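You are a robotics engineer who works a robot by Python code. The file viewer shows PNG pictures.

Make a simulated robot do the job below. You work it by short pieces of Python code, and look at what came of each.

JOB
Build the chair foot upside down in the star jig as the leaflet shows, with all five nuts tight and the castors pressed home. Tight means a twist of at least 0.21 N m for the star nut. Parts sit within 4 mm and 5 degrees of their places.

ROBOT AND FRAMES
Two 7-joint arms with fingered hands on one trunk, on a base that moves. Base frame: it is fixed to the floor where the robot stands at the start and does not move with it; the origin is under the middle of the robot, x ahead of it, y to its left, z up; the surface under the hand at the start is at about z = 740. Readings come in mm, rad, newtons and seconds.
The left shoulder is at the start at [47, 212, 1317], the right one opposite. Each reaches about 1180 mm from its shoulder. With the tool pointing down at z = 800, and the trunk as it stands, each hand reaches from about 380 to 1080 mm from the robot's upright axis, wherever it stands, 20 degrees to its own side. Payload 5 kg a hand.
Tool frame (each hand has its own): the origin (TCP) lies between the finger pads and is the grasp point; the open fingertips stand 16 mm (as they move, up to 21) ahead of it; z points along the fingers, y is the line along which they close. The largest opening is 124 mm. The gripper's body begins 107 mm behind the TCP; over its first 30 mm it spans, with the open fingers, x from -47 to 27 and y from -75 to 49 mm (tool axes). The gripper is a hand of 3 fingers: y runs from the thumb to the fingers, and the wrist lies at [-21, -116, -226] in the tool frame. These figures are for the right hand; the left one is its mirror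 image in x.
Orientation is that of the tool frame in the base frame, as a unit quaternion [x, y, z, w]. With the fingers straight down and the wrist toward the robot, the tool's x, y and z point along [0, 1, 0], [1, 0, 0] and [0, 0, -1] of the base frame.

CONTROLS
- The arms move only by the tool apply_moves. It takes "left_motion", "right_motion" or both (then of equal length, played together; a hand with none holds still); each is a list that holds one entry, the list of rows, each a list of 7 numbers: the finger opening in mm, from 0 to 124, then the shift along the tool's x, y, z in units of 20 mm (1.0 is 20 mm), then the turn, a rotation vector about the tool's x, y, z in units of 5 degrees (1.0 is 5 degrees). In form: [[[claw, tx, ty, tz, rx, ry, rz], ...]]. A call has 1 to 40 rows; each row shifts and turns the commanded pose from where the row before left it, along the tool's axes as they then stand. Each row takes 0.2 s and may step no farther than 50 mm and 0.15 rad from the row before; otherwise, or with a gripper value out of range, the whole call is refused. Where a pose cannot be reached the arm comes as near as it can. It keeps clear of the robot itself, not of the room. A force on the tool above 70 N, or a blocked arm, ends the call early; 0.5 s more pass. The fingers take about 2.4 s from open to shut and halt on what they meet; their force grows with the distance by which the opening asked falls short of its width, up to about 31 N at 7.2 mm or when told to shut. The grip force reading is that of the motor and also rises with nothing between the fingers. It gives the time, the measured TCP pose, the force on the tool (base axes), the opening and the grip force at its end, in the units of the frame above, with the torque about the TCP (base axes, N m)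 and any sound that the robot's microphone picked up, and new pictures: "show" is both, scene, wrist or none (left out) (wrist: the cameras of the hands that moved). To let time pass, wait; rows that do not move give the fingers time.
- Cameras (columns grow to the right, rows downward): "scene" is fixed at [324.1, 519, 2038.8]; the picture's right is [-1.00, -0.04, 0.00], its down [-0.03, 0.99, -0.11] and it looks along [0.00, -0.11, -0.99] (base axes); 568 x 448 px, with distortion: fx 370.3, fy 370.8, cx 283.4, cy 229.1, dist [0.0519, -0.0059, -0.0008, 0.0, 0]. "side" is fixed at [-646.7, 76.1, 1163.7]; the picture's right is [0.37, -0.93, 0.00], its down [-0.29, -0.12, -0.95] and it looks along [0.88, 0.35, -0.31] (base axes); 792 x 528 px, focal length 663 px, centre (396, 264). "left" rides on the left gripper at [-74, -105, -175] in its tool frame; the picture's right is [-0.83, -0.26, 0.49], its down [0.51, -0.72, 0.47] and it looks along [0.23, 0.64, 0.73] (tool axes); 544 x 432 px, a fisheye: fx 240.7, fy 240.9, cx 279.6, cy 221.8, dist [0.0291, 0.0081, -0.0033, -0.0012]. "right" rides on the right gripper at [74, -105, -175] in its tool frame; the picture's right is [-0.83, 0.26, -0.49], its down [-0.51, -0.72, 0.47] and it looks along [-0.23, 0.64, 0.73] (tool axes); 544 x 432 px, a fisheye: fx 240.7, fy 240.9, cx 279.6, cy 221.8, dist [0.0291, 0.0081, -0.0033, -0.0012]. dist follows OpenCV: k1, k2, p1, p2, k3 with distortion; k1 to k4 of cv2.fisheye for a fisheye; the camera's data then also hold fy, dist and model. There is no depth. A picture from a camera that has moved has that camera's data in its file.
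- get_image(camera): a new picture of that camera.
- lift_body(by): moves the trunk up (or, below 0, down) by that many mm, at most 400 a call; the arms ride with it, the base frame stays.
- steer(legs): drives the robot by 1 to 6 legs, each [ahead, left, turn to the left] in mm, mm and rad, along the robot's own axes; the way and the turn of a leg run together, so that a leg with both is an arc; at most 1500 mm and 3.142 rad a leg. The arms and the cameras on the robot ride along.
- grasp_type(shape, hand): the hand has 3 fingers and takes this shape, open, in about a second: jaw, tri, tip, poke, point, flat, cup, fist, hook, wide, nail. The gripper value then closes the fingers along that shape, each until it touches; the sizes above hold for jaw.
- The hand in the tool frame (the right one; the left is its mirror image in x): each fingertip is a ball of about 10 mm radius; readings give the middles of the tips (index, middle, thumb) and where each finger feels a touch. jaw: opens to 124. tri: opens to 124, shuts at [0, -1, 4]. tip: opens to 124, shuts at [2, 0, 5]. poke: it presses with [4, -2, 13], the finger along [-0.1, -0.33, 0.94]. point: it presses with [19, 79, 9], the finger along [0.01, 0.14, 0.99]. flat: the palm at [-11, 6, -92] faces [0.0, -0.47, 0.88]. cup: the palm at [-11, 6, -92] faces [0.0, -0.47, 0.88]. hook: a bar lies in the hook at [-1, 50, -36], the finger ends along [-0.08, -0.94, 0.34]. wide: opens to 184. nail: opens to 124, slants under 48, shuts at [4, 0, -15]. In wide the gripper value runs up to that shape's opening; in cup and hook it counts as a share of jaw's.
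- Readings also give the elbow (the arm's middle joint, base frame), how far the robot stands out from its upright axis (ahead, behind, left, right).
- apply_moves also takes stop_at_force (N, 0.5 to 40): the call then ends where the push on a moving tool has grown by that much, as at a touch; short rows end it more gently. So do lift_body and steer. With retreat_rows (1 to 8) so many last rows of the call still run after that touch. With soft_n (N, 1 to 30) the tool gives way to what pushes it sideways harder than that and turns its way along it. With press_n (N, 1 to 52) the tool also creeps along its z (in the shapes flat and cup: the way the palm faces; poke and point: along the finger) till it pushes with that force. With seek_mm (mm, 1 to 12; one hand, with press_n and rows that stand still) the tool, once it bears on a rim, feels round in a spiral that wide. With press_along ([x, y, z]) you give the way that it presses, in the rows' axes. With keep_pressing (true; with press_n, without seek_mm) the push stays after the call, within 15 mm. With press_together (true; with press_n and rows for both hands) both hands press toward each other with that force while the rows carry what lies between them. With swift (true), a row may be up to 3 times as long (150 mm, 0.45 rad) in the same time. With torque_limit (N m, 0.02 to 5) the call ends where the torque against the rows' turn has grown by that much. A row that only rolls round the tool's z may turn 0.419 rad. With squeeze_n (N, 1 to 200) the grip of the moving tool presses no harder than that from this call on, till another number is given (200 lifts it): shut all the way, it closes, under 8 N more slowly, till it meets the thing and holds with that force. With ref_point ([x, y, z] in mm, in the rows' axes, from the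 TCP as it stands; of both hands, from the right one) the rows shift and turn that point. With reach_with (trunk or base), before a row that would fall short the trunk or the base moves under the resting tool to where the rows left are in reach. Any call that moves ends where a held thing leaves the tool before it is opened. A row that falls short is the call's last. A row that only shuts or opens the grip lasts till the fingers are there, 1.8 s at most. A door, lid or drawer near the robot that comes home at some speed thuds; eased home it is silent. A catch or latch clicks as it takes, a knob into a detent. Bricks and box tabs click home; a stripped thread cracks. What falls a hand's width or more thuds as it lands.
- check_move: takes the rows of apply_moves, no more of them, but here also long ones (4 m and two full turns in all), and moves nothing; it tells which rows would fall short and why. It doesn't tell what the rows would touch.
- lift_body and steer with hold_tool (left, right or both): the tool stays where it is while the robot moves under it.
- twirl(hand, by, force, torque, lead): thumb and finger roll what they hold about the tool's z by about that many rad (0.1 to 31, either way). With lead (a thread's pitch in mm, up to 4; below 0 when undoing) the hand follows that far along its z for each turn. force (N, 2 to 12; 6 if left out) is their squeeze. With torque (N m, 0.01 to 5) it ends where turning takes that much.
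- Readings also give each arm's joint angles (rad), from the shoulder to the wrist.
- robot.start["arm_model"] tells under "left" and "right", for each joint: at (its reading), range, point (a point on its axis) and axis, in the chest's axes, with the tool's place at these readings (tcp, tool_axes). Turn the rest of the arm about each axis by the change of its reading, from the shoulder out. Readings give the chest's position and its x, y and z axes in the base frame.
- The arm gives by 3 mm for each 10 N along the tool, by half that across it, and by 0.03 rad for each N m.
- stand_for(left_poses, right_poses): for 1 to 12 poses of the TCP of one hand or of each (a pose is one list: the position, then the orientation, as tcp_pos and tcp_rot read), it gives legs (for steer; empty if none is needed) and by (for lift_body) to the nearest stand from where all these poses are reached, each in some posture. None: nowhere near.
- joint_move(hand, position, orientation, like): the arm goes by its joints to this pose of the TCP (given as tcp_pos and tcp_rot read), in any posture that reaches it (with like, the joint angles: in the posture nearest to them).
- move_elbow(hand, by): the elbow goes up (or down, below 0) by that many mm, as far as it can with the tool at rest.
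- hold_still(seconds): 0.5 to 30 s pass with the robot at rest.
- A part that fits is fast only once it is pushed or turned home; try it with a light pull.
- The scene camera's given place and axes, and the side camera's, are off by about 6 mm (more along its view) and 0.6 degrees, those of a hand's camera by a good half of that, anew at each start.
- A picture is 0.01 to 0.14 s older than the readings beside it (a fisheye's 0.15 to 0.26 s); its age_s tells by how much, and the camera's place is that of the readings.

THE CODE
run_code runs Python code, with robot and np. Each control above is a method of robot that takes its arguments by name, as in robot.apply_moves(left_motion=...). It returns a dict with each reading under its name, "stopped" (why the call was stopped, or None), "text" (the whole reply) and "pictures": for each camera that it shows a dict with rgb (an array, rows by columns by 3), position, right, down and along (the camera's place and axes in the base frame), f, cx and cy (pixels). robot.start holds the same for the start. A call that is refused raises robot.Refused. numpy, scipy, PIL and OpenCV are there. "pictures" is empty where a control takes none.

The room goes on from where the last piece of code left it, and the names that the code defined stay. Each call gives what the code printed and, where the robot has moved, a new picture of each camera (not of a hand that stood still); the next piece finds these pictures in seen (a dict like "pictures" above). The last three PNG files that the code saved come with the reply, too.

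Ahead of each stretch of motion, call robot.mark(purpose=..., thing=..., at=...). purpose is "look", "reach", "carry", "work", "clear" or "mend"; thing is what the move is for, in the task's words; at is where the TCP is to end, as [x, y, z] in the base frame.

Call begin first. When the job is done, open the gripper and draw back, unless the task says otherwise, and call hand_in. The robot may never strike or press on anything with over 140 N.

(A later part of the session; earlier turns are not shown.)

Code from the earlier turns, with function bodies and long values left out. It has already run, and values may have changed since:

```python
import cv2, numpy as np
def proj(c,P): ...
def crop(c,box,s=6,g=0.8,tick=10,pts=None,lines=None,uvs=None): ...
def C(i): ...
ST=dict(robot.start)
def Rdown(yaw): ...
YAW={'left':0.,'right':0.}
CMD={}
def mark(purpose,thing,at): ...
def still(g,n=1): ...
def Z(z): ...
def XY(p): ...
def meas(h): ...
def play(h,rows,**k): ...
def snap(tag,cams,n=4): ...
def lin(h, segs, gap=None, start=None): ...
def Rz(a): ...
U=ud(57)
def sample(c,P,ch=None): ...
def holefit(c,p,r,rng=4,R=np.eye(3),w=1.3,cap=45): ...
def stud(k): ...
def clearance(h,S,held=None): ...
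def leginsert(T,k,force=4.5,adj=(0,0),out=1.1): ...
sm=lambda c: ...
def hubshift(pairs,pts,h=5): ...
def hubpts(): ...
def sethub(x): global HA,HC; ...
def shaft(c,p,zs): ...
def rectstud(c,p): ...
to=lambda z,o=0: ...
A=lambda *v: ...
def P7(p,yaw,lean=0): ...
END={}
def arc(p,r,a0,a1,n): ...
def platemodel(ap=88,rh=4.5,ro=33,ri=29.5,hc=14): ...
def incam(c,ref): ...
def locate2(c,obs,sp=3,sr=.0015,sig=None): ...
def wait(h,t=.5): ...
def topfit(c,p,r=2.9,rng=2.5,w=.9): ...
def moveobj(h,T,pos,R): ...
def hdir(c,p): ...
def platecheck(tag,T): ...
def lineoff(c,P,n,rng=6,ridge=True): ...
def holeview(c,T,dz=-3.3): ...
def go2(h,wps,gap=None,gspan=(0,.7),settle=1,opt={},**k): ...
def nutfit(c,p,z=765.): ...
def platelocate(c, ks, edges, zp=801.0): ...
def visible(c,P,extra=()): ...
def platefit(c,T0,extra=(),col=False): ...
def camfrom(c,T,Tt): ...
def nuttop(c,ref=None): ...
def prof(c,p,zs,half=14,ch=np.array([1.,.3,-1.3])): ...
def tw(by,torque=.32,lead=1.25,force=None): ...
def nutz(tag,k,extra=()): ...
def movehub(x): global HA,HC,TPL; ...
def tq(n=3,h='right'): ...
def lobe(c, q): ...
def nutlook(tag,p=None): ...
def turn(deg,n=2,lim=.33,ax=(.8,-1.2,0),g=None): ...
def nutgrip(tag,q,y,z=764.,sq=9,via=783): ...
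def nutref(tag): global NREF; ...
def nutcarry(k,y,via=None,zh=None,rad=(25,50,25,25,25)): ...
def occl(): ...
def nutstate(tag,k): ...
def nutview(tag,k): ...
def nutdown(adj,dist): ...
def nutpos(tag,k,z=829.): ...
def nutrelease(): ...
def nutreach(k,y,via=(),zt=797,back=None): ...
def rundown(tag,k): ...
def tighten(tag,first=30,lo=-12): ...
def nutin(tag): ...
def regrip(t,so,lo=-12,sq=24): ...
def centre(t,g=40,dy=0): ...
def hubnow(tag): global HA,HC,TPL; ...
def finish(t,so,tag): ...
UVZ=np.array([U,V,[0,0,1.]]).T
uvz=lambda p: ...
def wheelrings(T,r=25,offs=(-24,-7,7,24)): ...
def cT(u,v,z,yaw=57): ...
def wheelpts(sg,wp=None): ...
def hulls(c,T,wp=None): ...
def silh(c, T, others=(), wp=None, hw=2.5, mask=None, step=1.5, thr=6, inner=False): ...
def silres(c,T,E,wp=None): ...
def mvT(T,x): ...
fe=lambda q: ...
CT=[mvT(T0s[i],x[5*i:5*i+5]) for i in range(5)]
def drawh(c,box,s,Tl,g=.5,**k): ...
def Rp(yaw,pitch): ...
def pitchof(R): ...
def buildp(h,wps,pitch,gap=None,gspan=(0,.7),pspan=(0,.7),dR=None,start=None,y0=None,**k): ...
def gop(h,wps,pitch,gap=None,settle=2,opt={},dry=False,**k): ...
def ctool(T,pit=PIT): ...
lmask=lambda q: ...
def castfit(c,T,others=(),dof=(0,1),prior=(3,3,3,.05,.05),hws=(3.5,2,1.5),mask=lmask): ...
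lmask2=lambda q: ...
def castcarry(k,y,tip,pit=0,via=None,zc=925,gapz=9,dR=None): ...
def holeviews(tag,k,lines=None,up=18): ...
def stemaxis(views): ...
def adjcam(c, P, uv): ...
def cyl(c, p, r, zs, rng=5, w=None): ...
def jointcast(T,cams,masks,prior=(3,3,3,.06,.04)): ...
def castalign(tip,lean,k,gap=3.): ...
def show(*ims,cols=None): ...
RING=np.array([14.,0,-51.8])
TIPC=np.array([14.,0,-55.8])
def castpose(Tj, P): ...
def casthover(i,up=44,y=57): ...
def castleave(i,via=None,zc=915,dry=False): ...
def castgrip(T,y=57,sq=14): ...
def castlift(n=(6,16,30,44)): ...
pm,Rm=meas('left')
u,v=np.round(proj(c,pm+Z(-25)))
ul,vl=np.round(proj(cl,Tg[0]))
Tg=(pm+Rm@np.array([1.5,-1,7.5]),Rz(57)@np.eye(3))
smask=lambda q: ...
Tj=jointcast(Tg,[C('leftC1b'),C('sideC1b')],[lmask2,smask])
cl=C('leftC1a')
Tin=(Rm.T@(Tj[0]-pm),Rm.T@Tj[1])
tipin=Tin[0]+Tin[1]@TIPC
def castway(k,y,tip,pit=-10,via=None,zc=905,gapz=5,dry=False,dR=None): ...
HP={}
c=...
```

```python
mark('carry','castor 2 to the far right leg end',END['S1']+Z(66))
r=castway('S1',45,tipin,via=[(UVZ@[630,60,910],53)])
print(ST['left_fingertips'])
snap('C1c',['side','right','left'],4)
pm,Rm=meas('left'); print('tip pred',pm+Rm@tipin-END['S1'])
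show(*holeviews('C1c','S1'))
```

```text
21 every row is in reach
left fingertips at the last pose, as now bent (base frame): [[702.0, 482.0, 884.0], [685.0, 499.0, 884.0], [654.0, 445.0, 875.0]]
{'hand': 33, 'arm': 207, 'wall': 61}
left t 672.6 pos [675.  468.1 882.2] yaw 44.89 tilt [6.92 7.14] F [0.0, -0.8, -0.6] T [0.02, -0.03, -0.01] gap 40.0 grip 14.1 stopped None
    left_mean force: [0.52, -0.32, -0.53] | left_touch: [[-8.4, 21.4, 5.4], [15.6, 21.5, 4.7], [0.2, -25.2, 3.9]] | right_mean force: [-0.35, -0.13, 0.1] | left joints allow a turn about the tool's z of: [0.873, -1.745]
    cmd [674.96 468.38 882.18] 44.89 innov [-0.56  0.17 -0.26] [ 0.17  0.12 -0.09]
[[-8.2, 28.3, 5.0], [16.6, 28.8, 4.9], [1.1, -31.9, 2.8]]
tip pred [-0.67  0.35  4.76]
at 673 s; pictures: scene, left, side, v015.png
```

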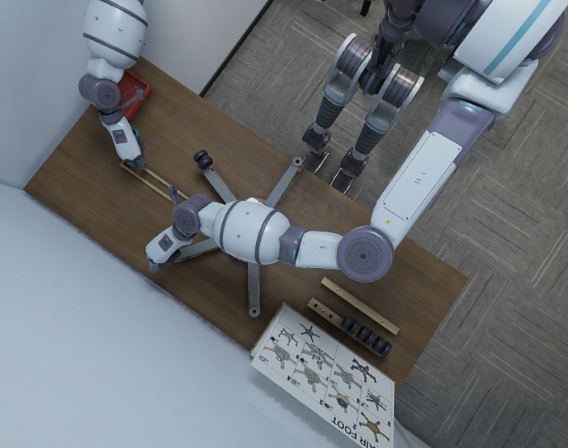

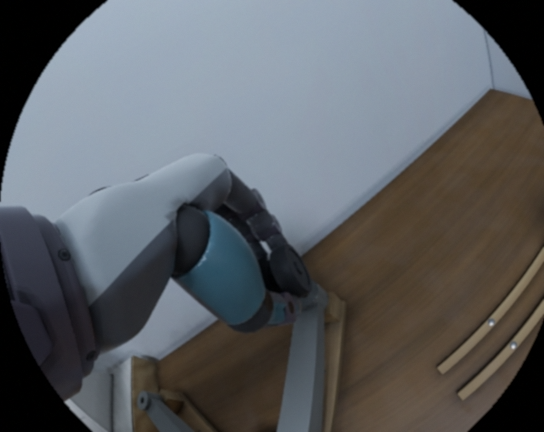

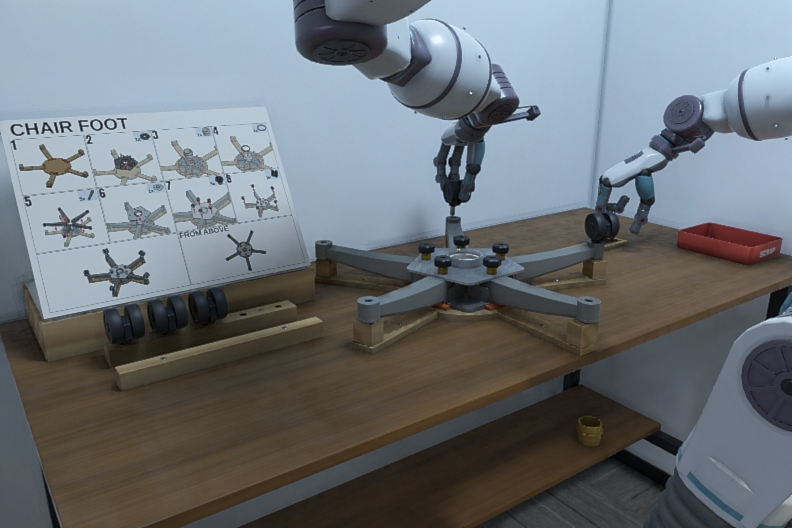

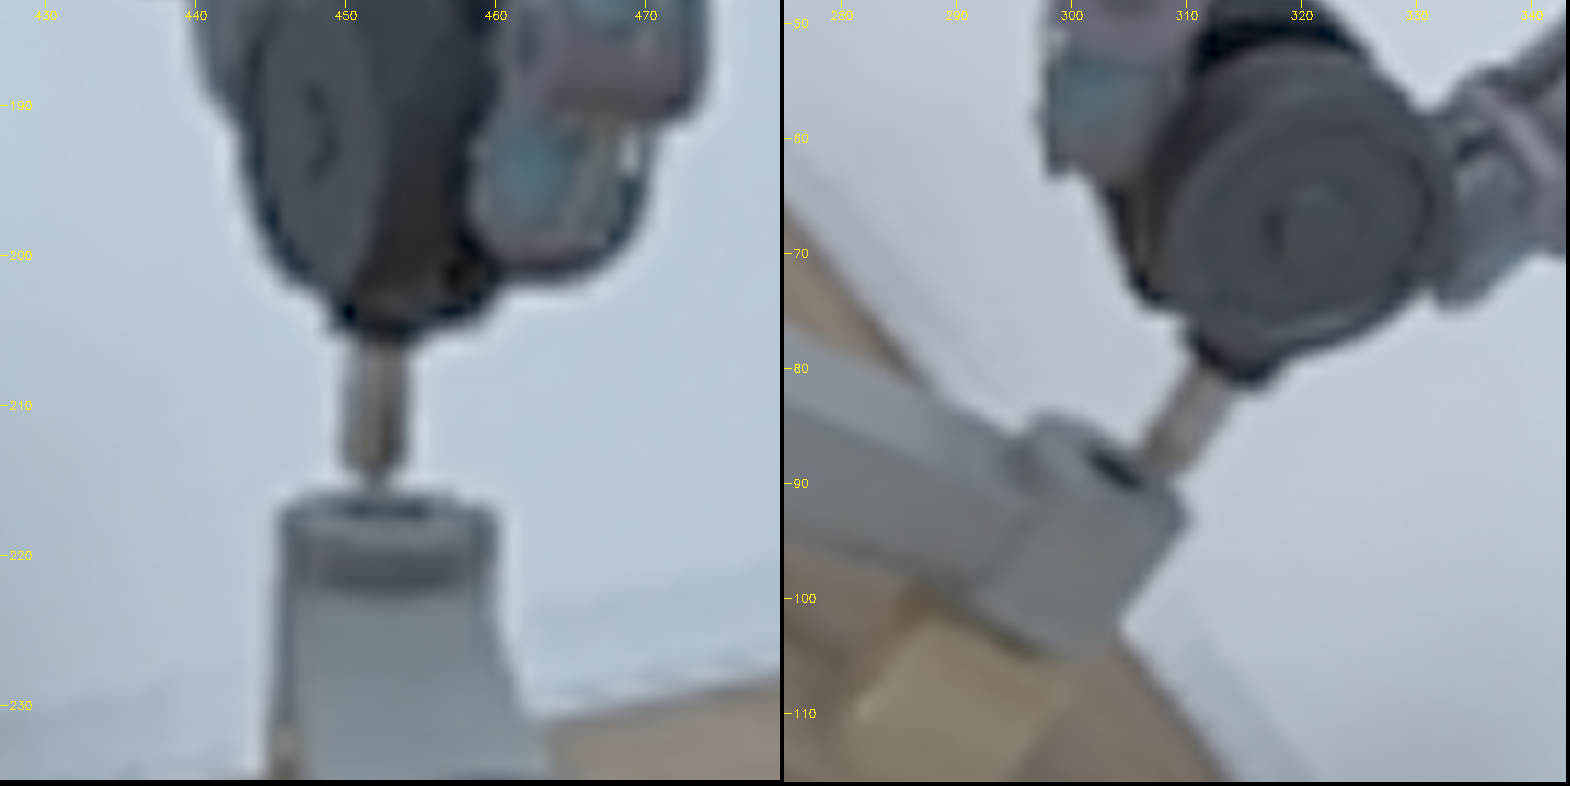

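```python
def stemline(c,p,zs,r=5,rng=9,slopes=np.arange(-.25,.251,.02)):
    d,n=hdir(c,p); px=np.linalg.norm(p-c['position'])/c['f']; w=max(.7,.5*px); best=None; zs=np.array(zs,float); zm=zs.mean()
    o=np.arange(-rng,rng+.01,.2); res=[]
    for sl in slopes:
        P=XY(p)+zs[None,None,:,None]*np.array([0,0,1.])+(o[:,None,None,None]+np.array([-r-w,-r+w,r-w,r+w])[None,:,None,None]+sl*(zs-zm)[None,None,:,None])*n
        v=np.stack([sample(c,P.reshape(-1,len(zs),3),ch).reshape(len(o),4,len(zs)) for ch in np.eye(3)],-1).mean(2)
        sc=np.sqrt(np.linalg.norm(v[:,0]-v[:,1],axis=1))+np.sqrt(np.linalg.norm(v[:,2]-v[:,3],axis=1)); j=sc.argmax(); res.append((sc[j],o[j],sl))
    s,o_,sl=max(res); print('stem: score %.1f off %.1f slope %.2f'%(s,o_,sl))
    return [proj(c,XY(p)+Z(z)+(o_+sl*(z-zm))*n) for z in (zs[-1],zs[0])]
def holeadj(c,k):
    P,s=holefit(c,END[k],5.5,rng=6,w=2.5); uv=proj(c,P); print(k,'hole',uv,round(s,1)); return adjcam(c,END[k],uv)
def stemmeas(tag,k,z0=9,z1=25,cams=('side','right')):
    V_=[]
    for cn in cams:
        c=holeadj(C(cn+tag),k); a,b=stemline(c,END[k],END[k][2]+np.arange(z0,z1+.1,2)); V_.append((c,a,b)); print(a,b)
    at=stemaxis(V_)
    for z in (z0-4,z0,z1): print(at(END[k][2]+z)-END[k])
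    return at,V_
at,V_=stemmeas('C1c','S1')
cs_,cr_=V_[0][0],V_[1][0]
Tg=(pm+Rm@Tin[0],Rm@Tin[1])
ims=[]
for c,h,s in ((cs_,26,15),(cr_,30,13)):
    u,v=np.round(proj(c,END['S1']+Z(30))); im=drawh(c,(u-h,v-h,u+h,v+h),s,[Tg],g=.7)
    for z in (5,29):
        q_=(proj(c,at(END['S1'][2]+z))-[u-h,v-h])*s; cv2.circle(im,tuple(int(x) for x in q_),3,(255,0,0),-1)
    q_=(proj(c,END['S1'])-[u-h,v-h])*s; cv2.circle(im,tuple(int(x) for x in q_),3,(0,255,0),-1)
    ims.append(im)
show(*ims)
```

```text
S1 hole [452.41 216.9 ] 5.2
stem: score 22.4 off 1.2 slope -0.03
[452.27 205.56] [451.85 212.82]
S1 hole [303.74  88.93] 6.0
stem: score 19.0 off -4.6 slope 0.05
[312.9   80.29] [308.5  86.9]
[4.76 3.05 5.  ]
[4.59 2.87 9.  ]
[ 3.9   2.16 25.  ]
at 673 s; pictures: v016.png
```

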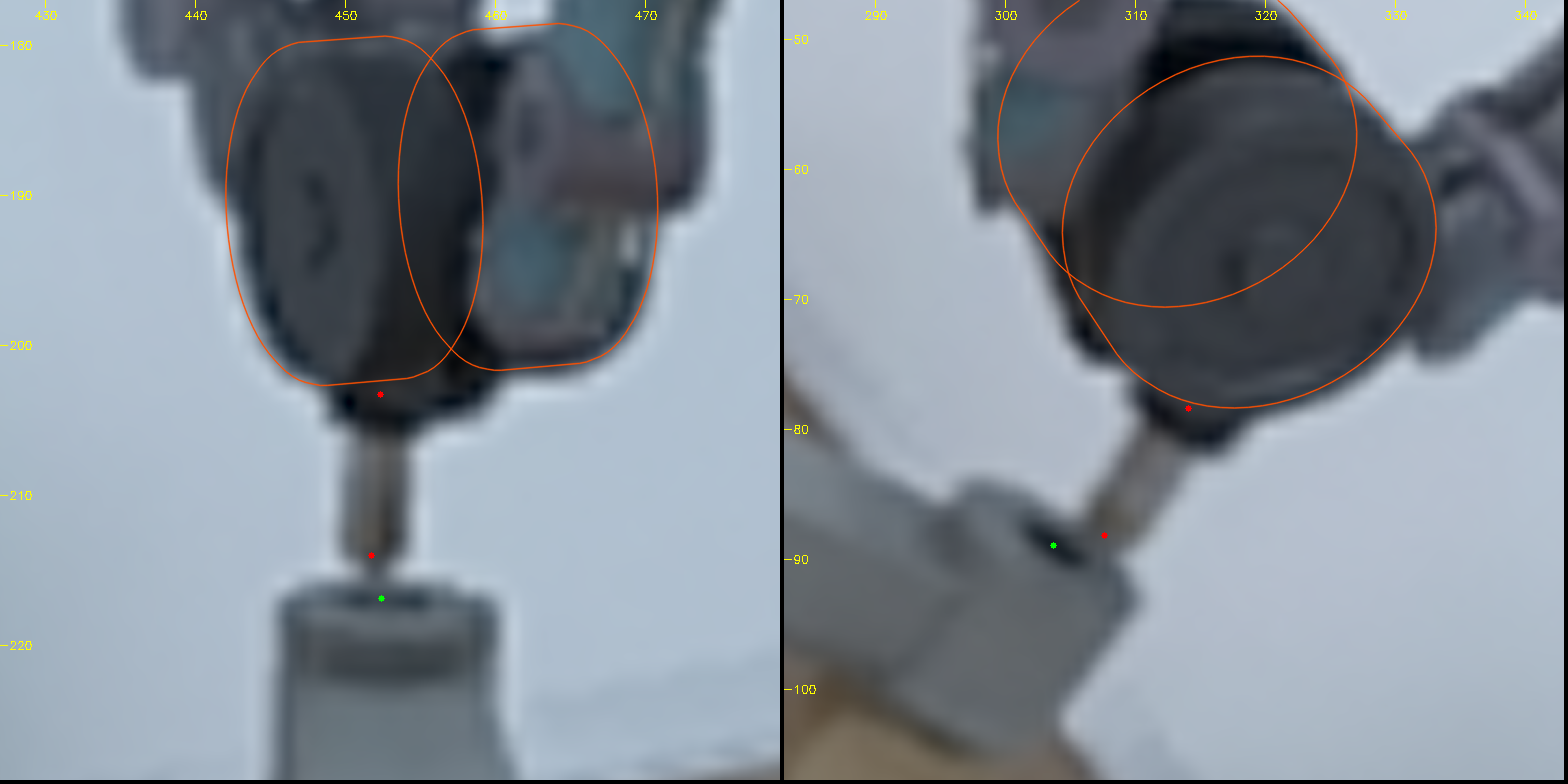

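```python
tip=END['S1']+np.array([4.6,3.8,4.0])
p,R=CMD['left']; pm,Rm=meas('left')
q,Rq=castalign(tip,(-.055,-.055),'S1',3.0)
print(q-p,pitchof(Rq))
mark('carry','castor 2 into the leg-end hole',q)
r=play('left',lin('left',[(q,Rq,2)])+still(0,2))
snap('C1d',['side','right'],4)
def holeadj(c,k,uv=None):
    if uv is None:
        P,s=holefit(c,END[k],5.5,rng=6,w=2.5); uv=proj(c,P); print(k,'hole',uv,round(s,1))
    return adjcam(c,END[k],uv)
def stemmeas(tag,k,z0=7,z1=23,cams=('side','right'),huv={}):
    V_=[]
    for cn in cams:
        c=holeadj(C(cn+tag),k,huv.get(cn)); a,b=stemline(c,END[k],END[k][2]+np.arange(z0,z1+.1,2)); V_.append((c,a,b)); print(a,b)
    at=stemaxis(V_)
    for z in (z0-4,z0,z1): print(at(END[k][2]+z)-END[k])
    return at,V_
at,V_=stemmeas('C1d','S1',huv={'side':(452.85,217.1)})
show(*holeviews('C1d','S1'))
```

```text
[-1.11 -0.31  0.17] -5.557776541732853
left t 673.9 pos [675.3 469.1 885.4] yaw 44.89 tilt [4.09 3.88] F [-0.1, -0.4, -0.8] T [0.0, -0.01, -0.01] gap 40.0 grip 14.3 stopped None
    left_mean force: [0.01, 0.04, -1.27] | left_touch: [[-8.2, 21.2, 5.0], [15.8, 22.0, 4.7], [1.5, -24.0, 4.1]] | right_mean force: [0.04, 0.19, 0.0] | left joints allow a turn about the tool's z of: [0.698, -1.571]
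    cmd [674.06 468.21 882.82] 44.89 innov [1.08 0.66 1.45] [-0.11 -0.2  -0.08]
stem: score 22.1 off -0.2 slope 0.01
[453.19 206.68] [453.07 213.94]
S1 hole [303.89  88.98] 6.3
stem: score 18.8 off -1.8 slope 0.01
[311.37  80.36] [306.72  86.79]
[1.9  0.25 3.  ]
[1.86 0.28 7.  ]
[ 1.68  0.39 23.  ]
at 674 s; pictures: scene, left, side, v017.png
```

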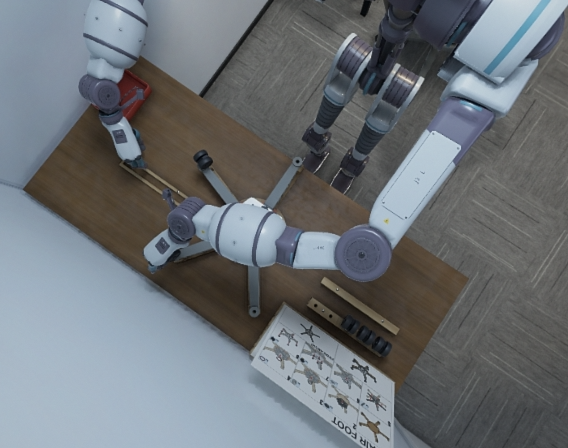

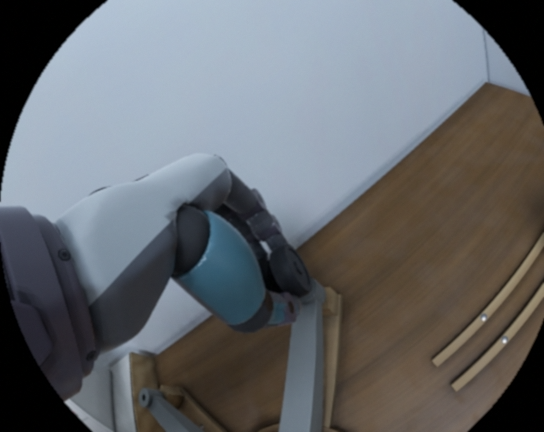

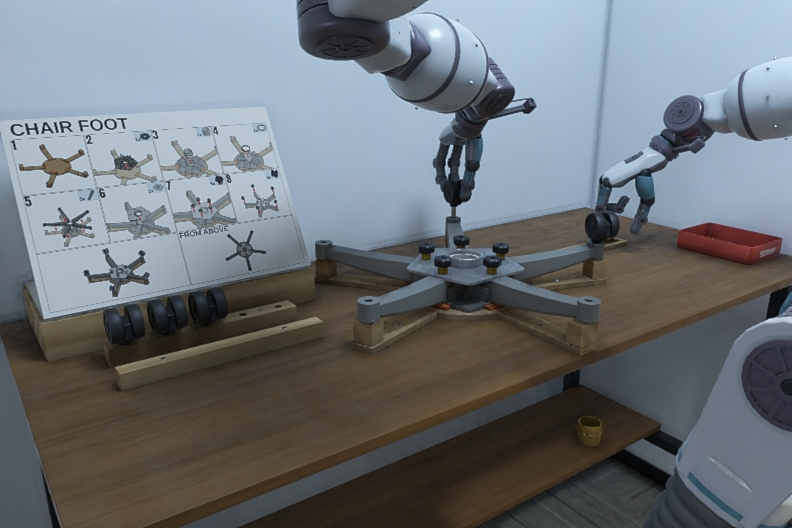

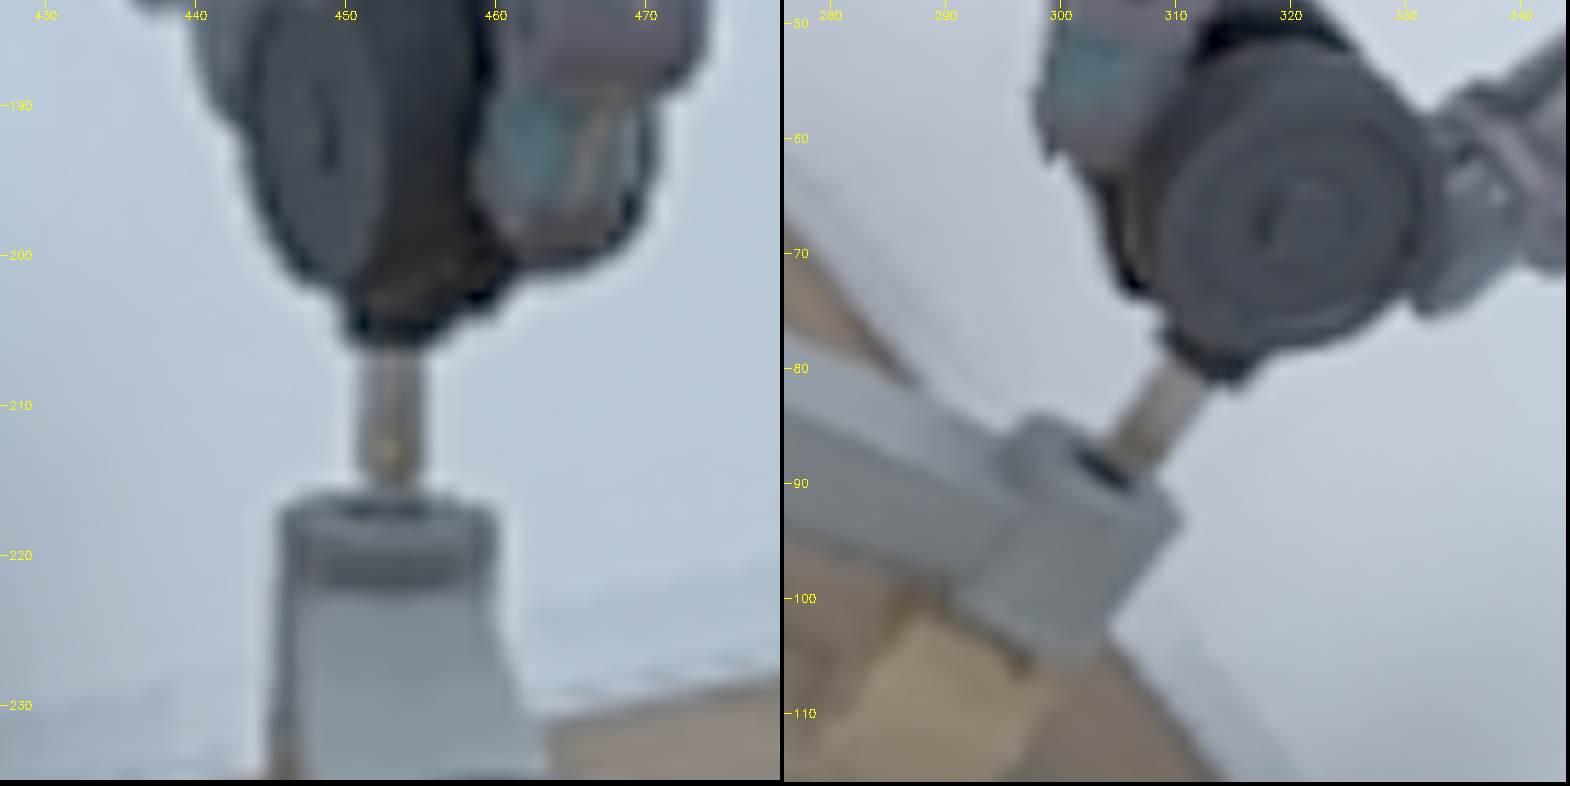

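```python
p,R=CMD['left']; pm=meas('left')[0]
d=np.array([-1.1,0.2,0])
q=p+d+Z(-31)
mark('carry','castor 2 into the leg-end hole',q)
r=play('left',lin('left',[(p+d+Z(-1),R,1),(p+d+Z(-9),R,3),(q,R,5)])+still(0,1),stop_at_force=4)
snap('C1e',['side','right'],3)
print(meas('left')[0]-pm)
show(*holeviews('C1e','S1'))
```

```text
left t 676.2 pos [672.7 468.5 859.2] yaw 44.94 tilt [4.04 3.77] F [-0.2, 3.8, -1.3] T [-0.06, -0.03, 0.03] gap 35.9 grip 14.1 stopped stopped in row 9 (left hand): the force on the tool changed by as much as was asked; the commanded pose now lies on the row's line, as far along as the tool got
    left_touch: [[-9.3, 21.4, 5.0], [15.2, 21.9, 5.1], [-1.2, -25.0, 3.2]] | left joints allow a turn about the tool's z of: [0.698, -1.571] | heard: snap | stopped in row 9 (left hand): the force on the tool changed by as much as was asked; the commanded pose now lies on the row's line, as far along as the tool got
    cmd [673.05 467.49 859.65] 44.94 innov [ 0.09 -0.92  7.83] [-0.12 -0.11 -0.03]
[ -1.92  -0.66 -24.55]
at 676 s; pictures: scene, left, side, v018.png
```

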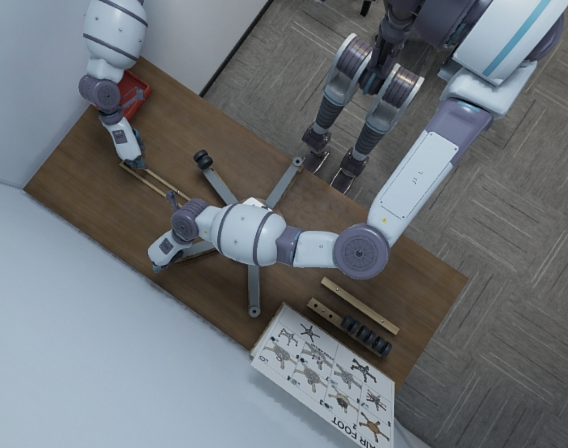

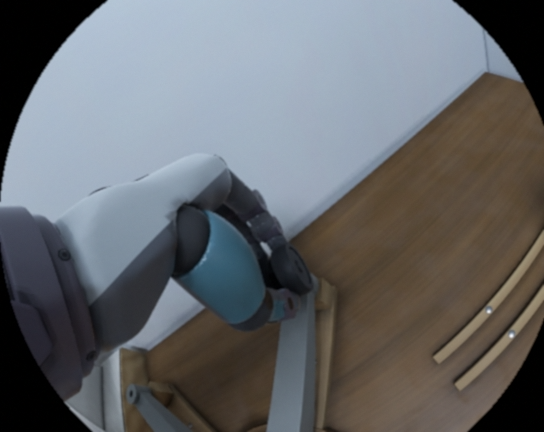

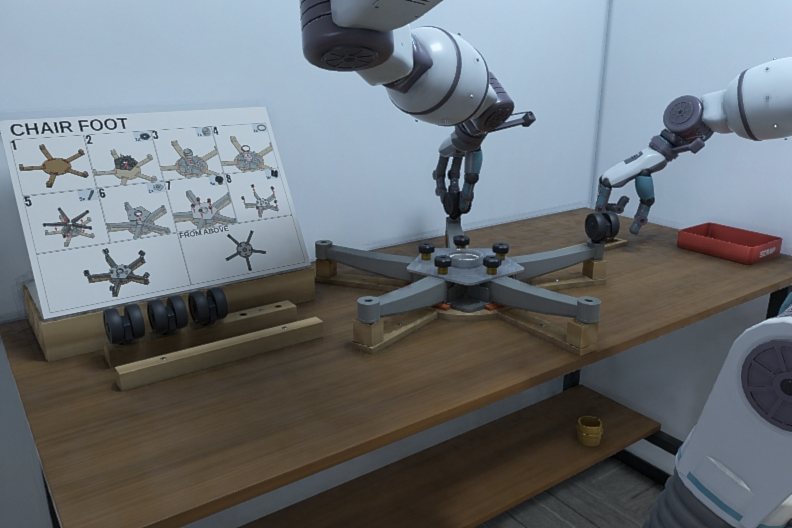

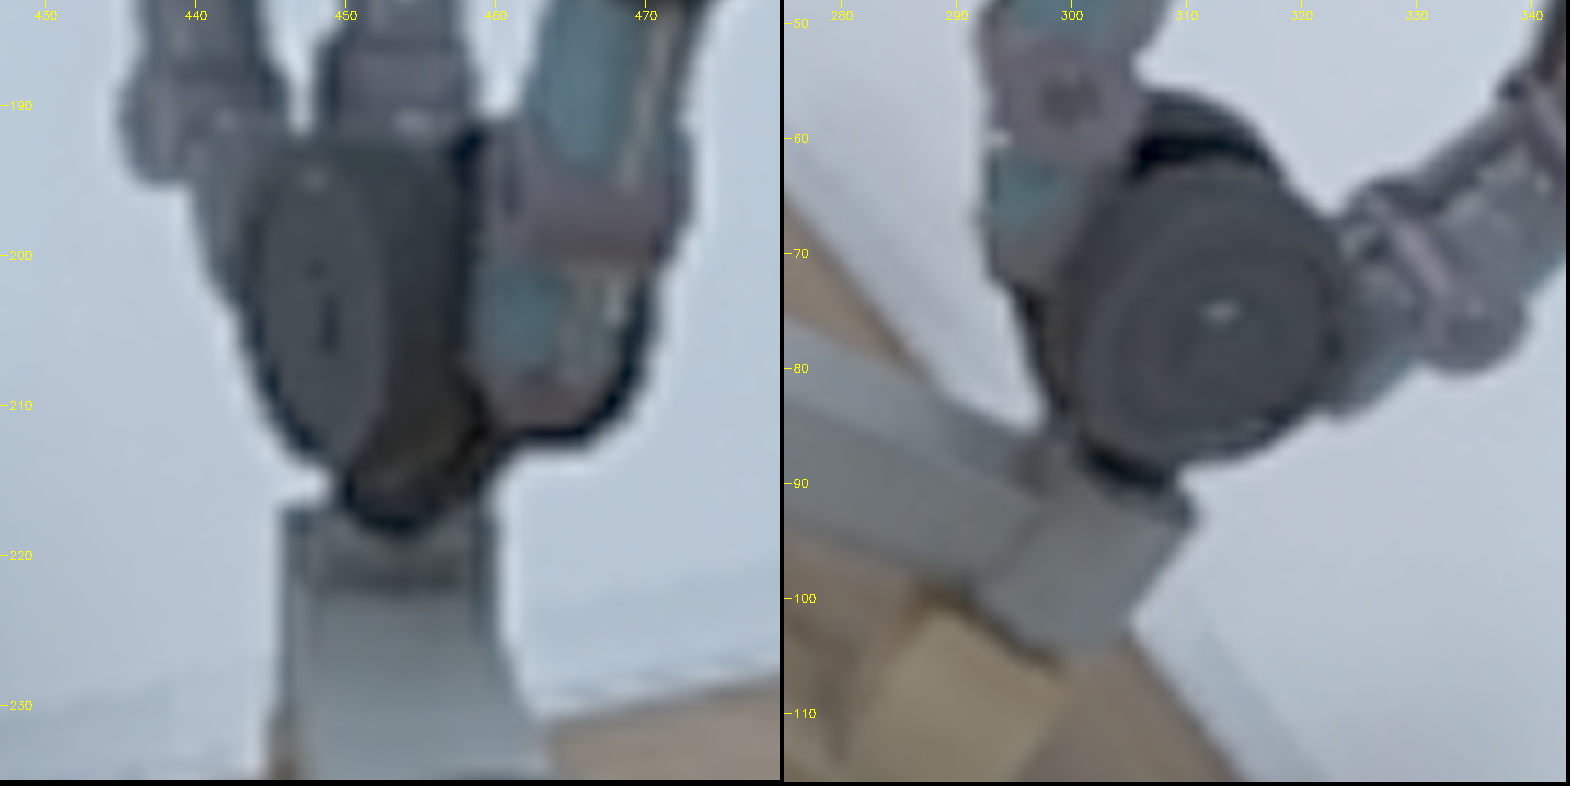

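```python
mark('clear','castor 2, let go',CMD['left'][0])
r=play('left',still(62,1))
mark('reach','castor 3',casthover(2))
S=castleave(2,via=[(UVZ@[630,60,905],53)],dry=True)
if clearance('left',S)['hand']>15:
    r=castleave(2,via=[(UVZ@[630,60,905],53)])
    snap('C2a',['left','side','scene','right'],3)
    c=C('leftC2a')
    T2=castfit(c,CT[2],[CT[3]],dof=(0,1,4))
    hubnow('C2a')
    u,v=np.round(proj(c,CT[2][0]))
    show(drawh(c,(u-70,v-70,u+70,v+70),5.5,[T2,CT[3]]),*holeviews('C2a','S1',up=28)[:1])
```

```text
left t 677.6 pos [672.3 465.7 860.7] yaw 44.94 tilt [4.04 3.77] F [0.9, 0.1, -0.8] T [0.03, -0.01, 0.03] gap 62.6 grip 0.1 stopped None
    left_mean force: [-0.43, 1.83, -0.09] | right_mean force: [0.08, 0.08, 0.09] | left joints allow a turn about the tool's z of: [0.698, -1.571]
    cmd [673.16 466.19 860.04] 44.94 innov [ 0.17 -2.07  0.61] [-0.03 -0.06 -0.07]
23 every row is in reach
left fingertips at the last pose, as now bent (base frame): [[128.0, 707.0, 849.0], [108.0, 720.0, 849.0], [75.0, 640.0, 836.0]]
{'hand': 29, 'arm': 204, 'wall': 64}
[[ 757. -310.  867.   45.]
 [ 755. -310.  885.   45.]
 [ 751. -298.  908.   45.]
 [ 740. -262.  914.   46.]
 [ 727. -224.  913.   47.]
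 [ 714. -186.  912.   48.]
 [ 701. -148.  911.   49.]
 [ 688. -110.  910.   50.]
 [ 675.  -72.  909.   50.]
 [ 662.  -35.  908.   51.]
 [ 649.    3.  907.   52.]
 [ 637.   41.  905.   53.]
 [ 629.   81.  904.   53.]
 [ 625.  120.  902.   54.]
 [ 621.  160.  900.   55.]
 [ 618.  200.  898.   56.]
 [ 615.  238.  893.   56.]
 [ 616.  265.  881.   57.]
 [ 619.  279.  864.   57.]
 [ 621.  285.  852.   57.]
 [ 622.  286.  848.   57.]]
23 every row is in reach
left fingertips at the last pose, as now bent (base frame): [[128.0, 707.0, 849.0], [108.0, 720.0, 849.0], [75.0, 640.0, 836.0]]
{'hand': 29, 'arm': 204, 'wall': 64}
left t 682.4 pos [ 99.2 677.9 846.9] yaw 57.12 tilt [5.64 8.22] F [0.2, 0.3, 0.0] T [0.0, -0.01, 0.02] gap 62.0 grip 0.0 stopped None
    left_mean force: [-0.02, -0.14, 0.07] | right_mean force: [-0.04, 0.04, 0.38] | left joints allow a turn about the tool's z of: [0.873, -2.269]
    cmd [ 98.96 677.83 847.44] 57.12 innov [ 0.77 -0.05  0.07] [-0.09 -0.23  0.05]
castor fit n 66 med 0.15 shift uvz [0.12 0.55 0.  ] [ 0.   -1.23]
hub shift [-1.63 -1.43 -0.07] 19 0.11614979633827716
change [-0.14 -0.    0.11]
[428.47 379.58   0.  ] 21.531346966791
at 682 s; pictures: scene, left, side, v019.png
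```

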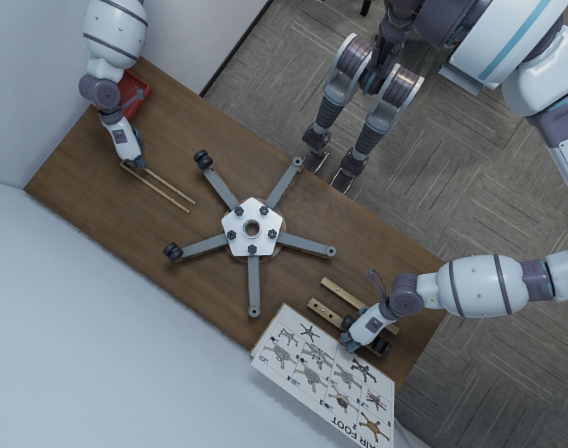

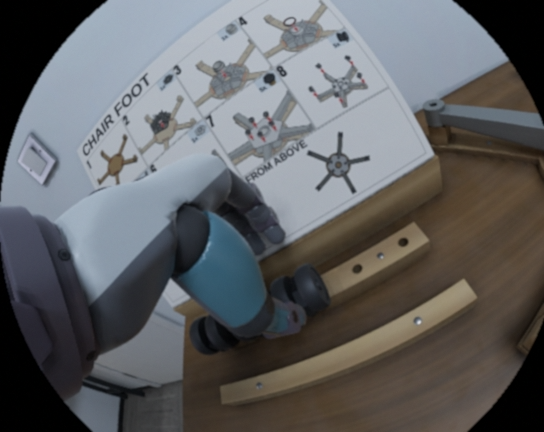

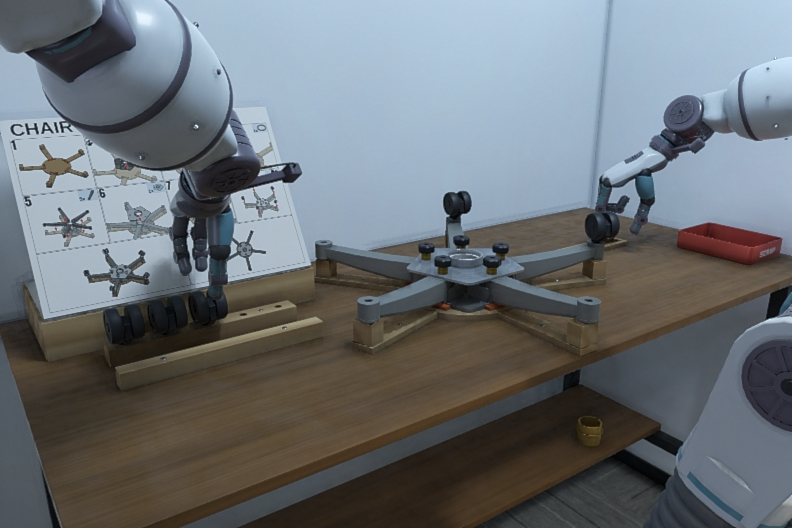

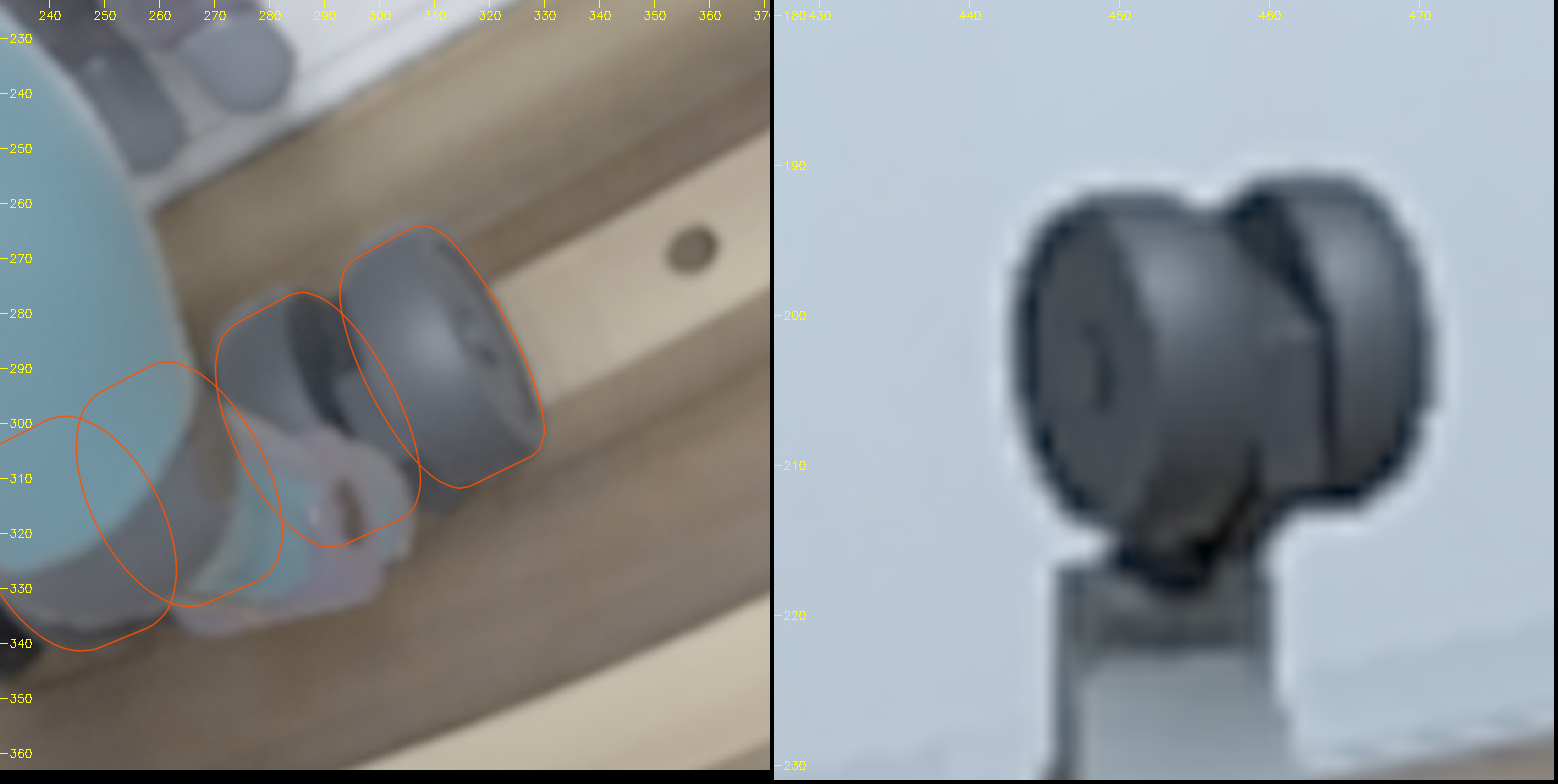

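```python
tipin2=Rp(44.89,-5.6).T@(END['S1']+np.array([1.9,.25,2.5])-pm); print(tipin2)
mark('reach','castor 3',T2[0])
ok=castgrip(T2)
if ok and ST['left_grip_force']>8:
    mark('carry','castor 3',CMD['left'][0]+Z(44))
    r=castlift(); print(ST['left_fingertips'])
    snap('C2b',['left','side'],3)
    pm,Rm=meas('left')
    Tg=(pm+Rm@np.array([3,-3,6.]),Rz(57)@np.eye(3))
    c=C('sideC2b'); u,v=np.round(proj(c,pm+Z(-25))); u0=proj(c,Tg[0])
    smask=lambda q: q[0]<u0[0]-6 or q[1]>u0[1]+12
    Tj=jointcast(Tg,[C('leftC2b'),c],[lmask2,smask]); print(Rm.T@(Tj[0]-pm),proj(c,Tj[0]+Tj[1]@RING))
    cl=C('leftC2b'); ul,vl=np.round(proj(cl,Tg[0]))
    show(drawh(c,(u-36,v-36,u+36,v+36),11,[Tj]),drawh(cl,(ul-50,vl-50,ul+50,vl+50),8,[Tj]))
```

```text
[ 2.49  6.51 67.08]
left t 684.6 pos [ 97.6 677.5 803.5] yaw 57.12 tilt [5.64 8.22] F [-0.3, -0.1, 0.0] T [0.02, -0.01, 0.03] gap 62.0 grip 0.1 stopped None
    left joints allow a turn about the tool's z of: [5.585, -2.443]
    cmd [ 98.12 677.95 803.7 ] 57.12 innov [-0.45 -0.8  -0.04] [-0.07 -0.21  0.06]
left t 686.5 pos [ 97.9 677.9 803.4] yaw 57.12 tilt [5.67 8.33] F [1.5, 3.1, 0.1] T [0.02, -0.04, -0.01] gap 41.1 grip 13.6 stopped None
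    left_mean force: [1.27, 1.52, 0.2] | left_touch: [[-8.6, 22.7, 4.8], [15.9, 23.4, 4.6], [0.4, -23.0, 5.0]] | right_mean force: [0.16, 0.02, 0.15] | left joints allow a turn about the tool's z of: [5.585, -2.443]
    cmd [ 98.06 677.8  803.6 ] 57.12 innov [-0.3  -0.62 -0.1 ] [-0.01 -0.18  0.04]
[[-8.0, 29.6, 4.0], [15.9, 31.5, 4.9], [0.1, -30.5, 2.8]]
left t 688.8 pos [ 98.7 679.5 847.5] yaw 57.12 tilt [5.64 8.22] F [-0.5, -0.2, -1.1] T [-0.01, 0.02, 0.01] gap 40.9 grip 13.7 stopped None
    left_mean force: [-0.1, -0.28, -0.28] | left_touch: [[-8.9, 21.9, 4.5], [16.0, 22.2, 4.7], [1.0, -24.2, 3.4]] | right_mean force: [-0.12, -0.11, 0.02] | left joints allow a turn about the tool's z of: [0.873, -2.269]
    cmd [ 98.31 678.23 847.63] 57.12 innov [0.96 1.59 0.25] [-0.06 -0.13  0.01]
[[-8.5, 28.9, 5.1], [16.4, 30.2, 5.2], [0.7, -31.7, 3.1]]
[46, 40] med 0.21 [ 1.08 -0.21  0.52] roll,yaw [ 1.53 -0.36]
[ 1.98 -2.51  5.56] [203.81 307.51]
at 689 s; pictures: scene, left, side, v020.png
```

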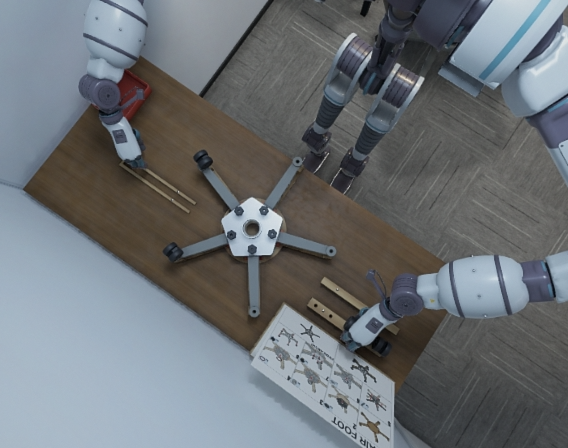

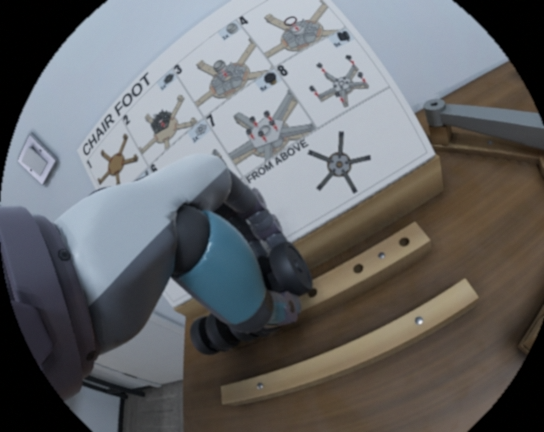

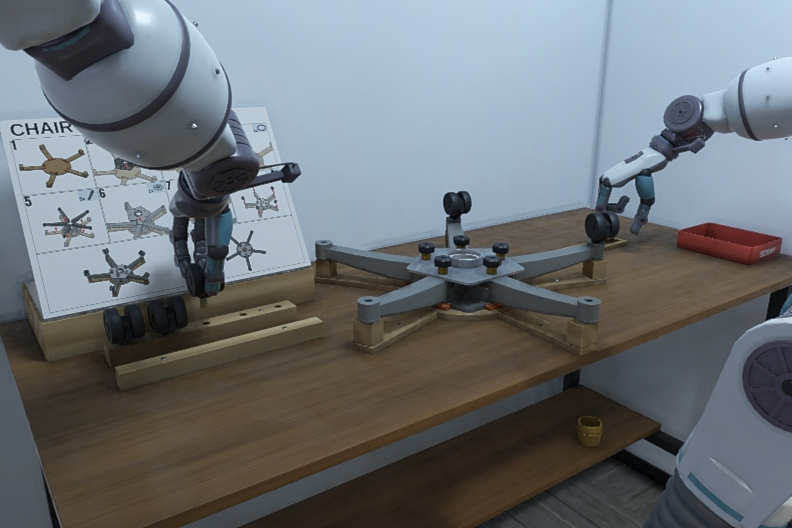

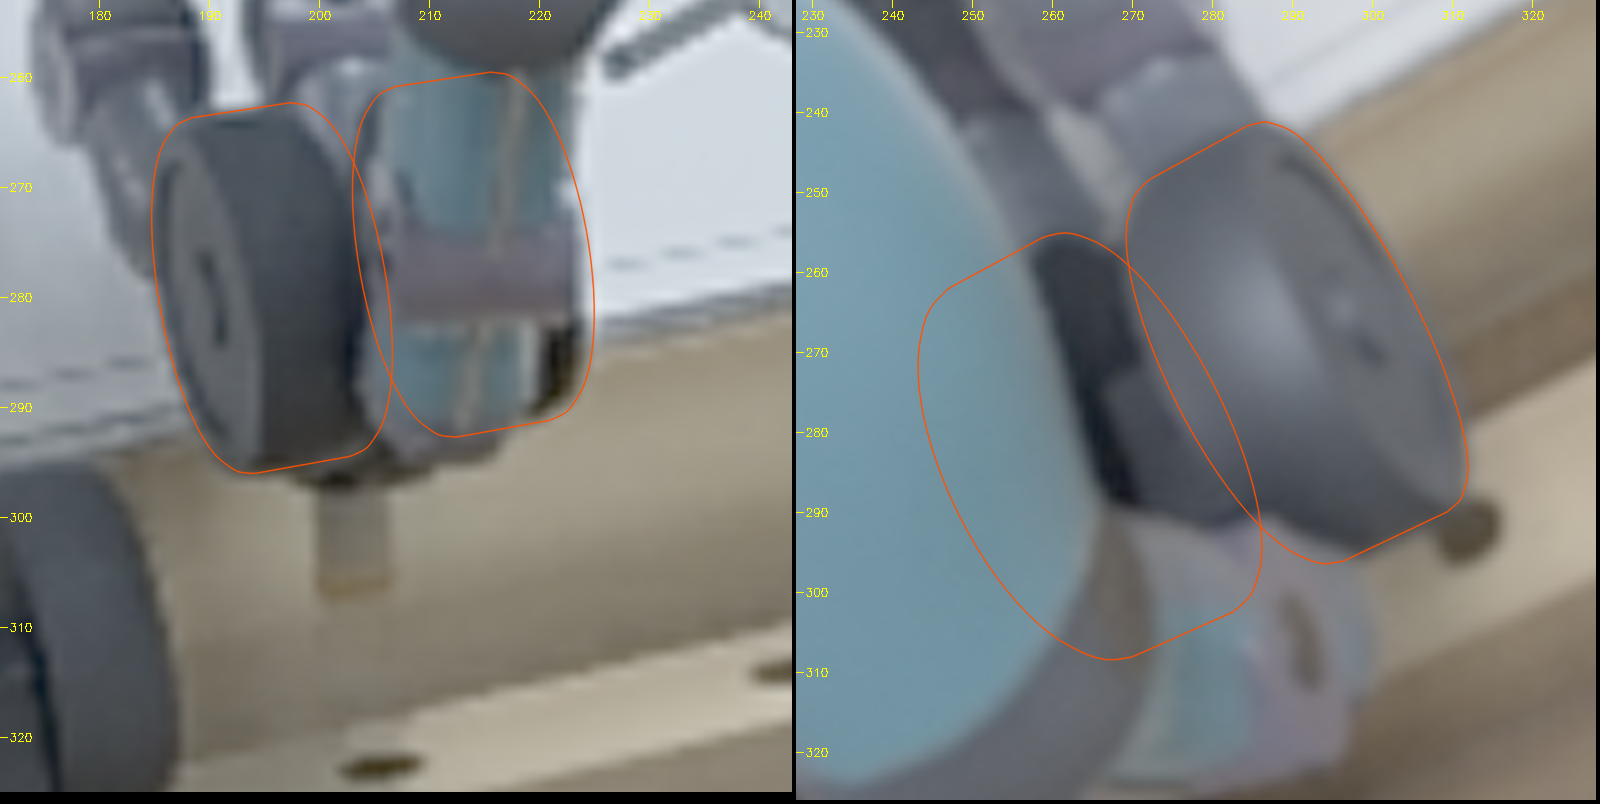

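```python
tipin=np.array([2.0,7.0,65.])
via=[(UVZ@[640,50,905],57)]
def castway(k,y,tip,pit=-10,via=None,zc=905,gapz=5,dry=False,dR=None,rad=[35,60,30,25,25]):
    p=CMD['left'][0]; R_=Rp(y,pit) if dR is None else Rdown(y)@dR; tg=END[k]+Z(gapz)-R_@tip; y0=YAW['left']
    first=via[0][0] if via else tg; d0=XY(first-p); L=np.linalg.norm(d0); d0/=L
    last=via[-1][0] if via else p; d=XY(tg-last); d/=np.linalg.norm(d)
    w=[(XY(p)+Z(zc)-U*8+d0*min(30,.15*L),y0+(y-y0)*.1)]+(via or [])+[(XY(tg)-d*25+Z(zc),y),(tg,y)]
    kw=dict(acc=10,rad=rad,pspan=(.3,.85),dR=dR)
    S=gop('left',w,pit,dry=True,**kw); cl=clearance('left',S); print(cl)
    if dry or cl['hand']<15: print(np.round([np.r_[uvz(s[:3]),s[3]] for s in S])); return None
    return gop('left',w,pit,**kw)
mark('carry','castor 3 to the far leg end',END['S0']+Z(70))
r=castway('S0',57,tipin,pit=-5.5,via=via)
if r:
    print(ST['left_fingertips'])
    snap('C2c',['side','right','left'],4)
    pm,Rm=meas('left'); print('tip pred',pm+Rm@tipin-END['S0'])
    show(*holeviews('C2c','S0',up=10))
```

```text
16 every row is in reach
left fingertips at the last pose, as now bent (base frame): [[426.0, 656.0, 882.0], [406.0, 671.0, 882.0], [385.0, 610.0, 878.0]]
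{'hand': 33, 'arm': 117, 'wall': 66}
left t 692.1 pos [404.6 637.3 881. ] yaw 57.07 tilt [2.87 4.88] F [-0.5, 1.1, -0.6] T [0.02, -0.01, 0.01] gap 40.9 grip 13.5 stopped None
    left_mean force: [-0.14, 0.14, -1.38] | left_touch: [[-8.9, 22.4, 5.5], [15.7, 22.1, 6.0], [0.4, -23.5, 3.7]] | right_mean force: [-0.13, -0.26, -0.19] | left joints allow a turn about the tool's z of: [0.873, -2.094]
    cmd [403.93 636.64 883.6 ] 57.07 innov [ 1.05  0.57 -3.11] [0.21 0.15 0.14]
[[-8.5, 28.9, 5.1], [16.4, 30.2, 5.2], [-0.8, -31.4, 3.0]]
tip pred [0.86 0.82 1.92]
at 692 s; pictures: scene, left, side, v021.png
```

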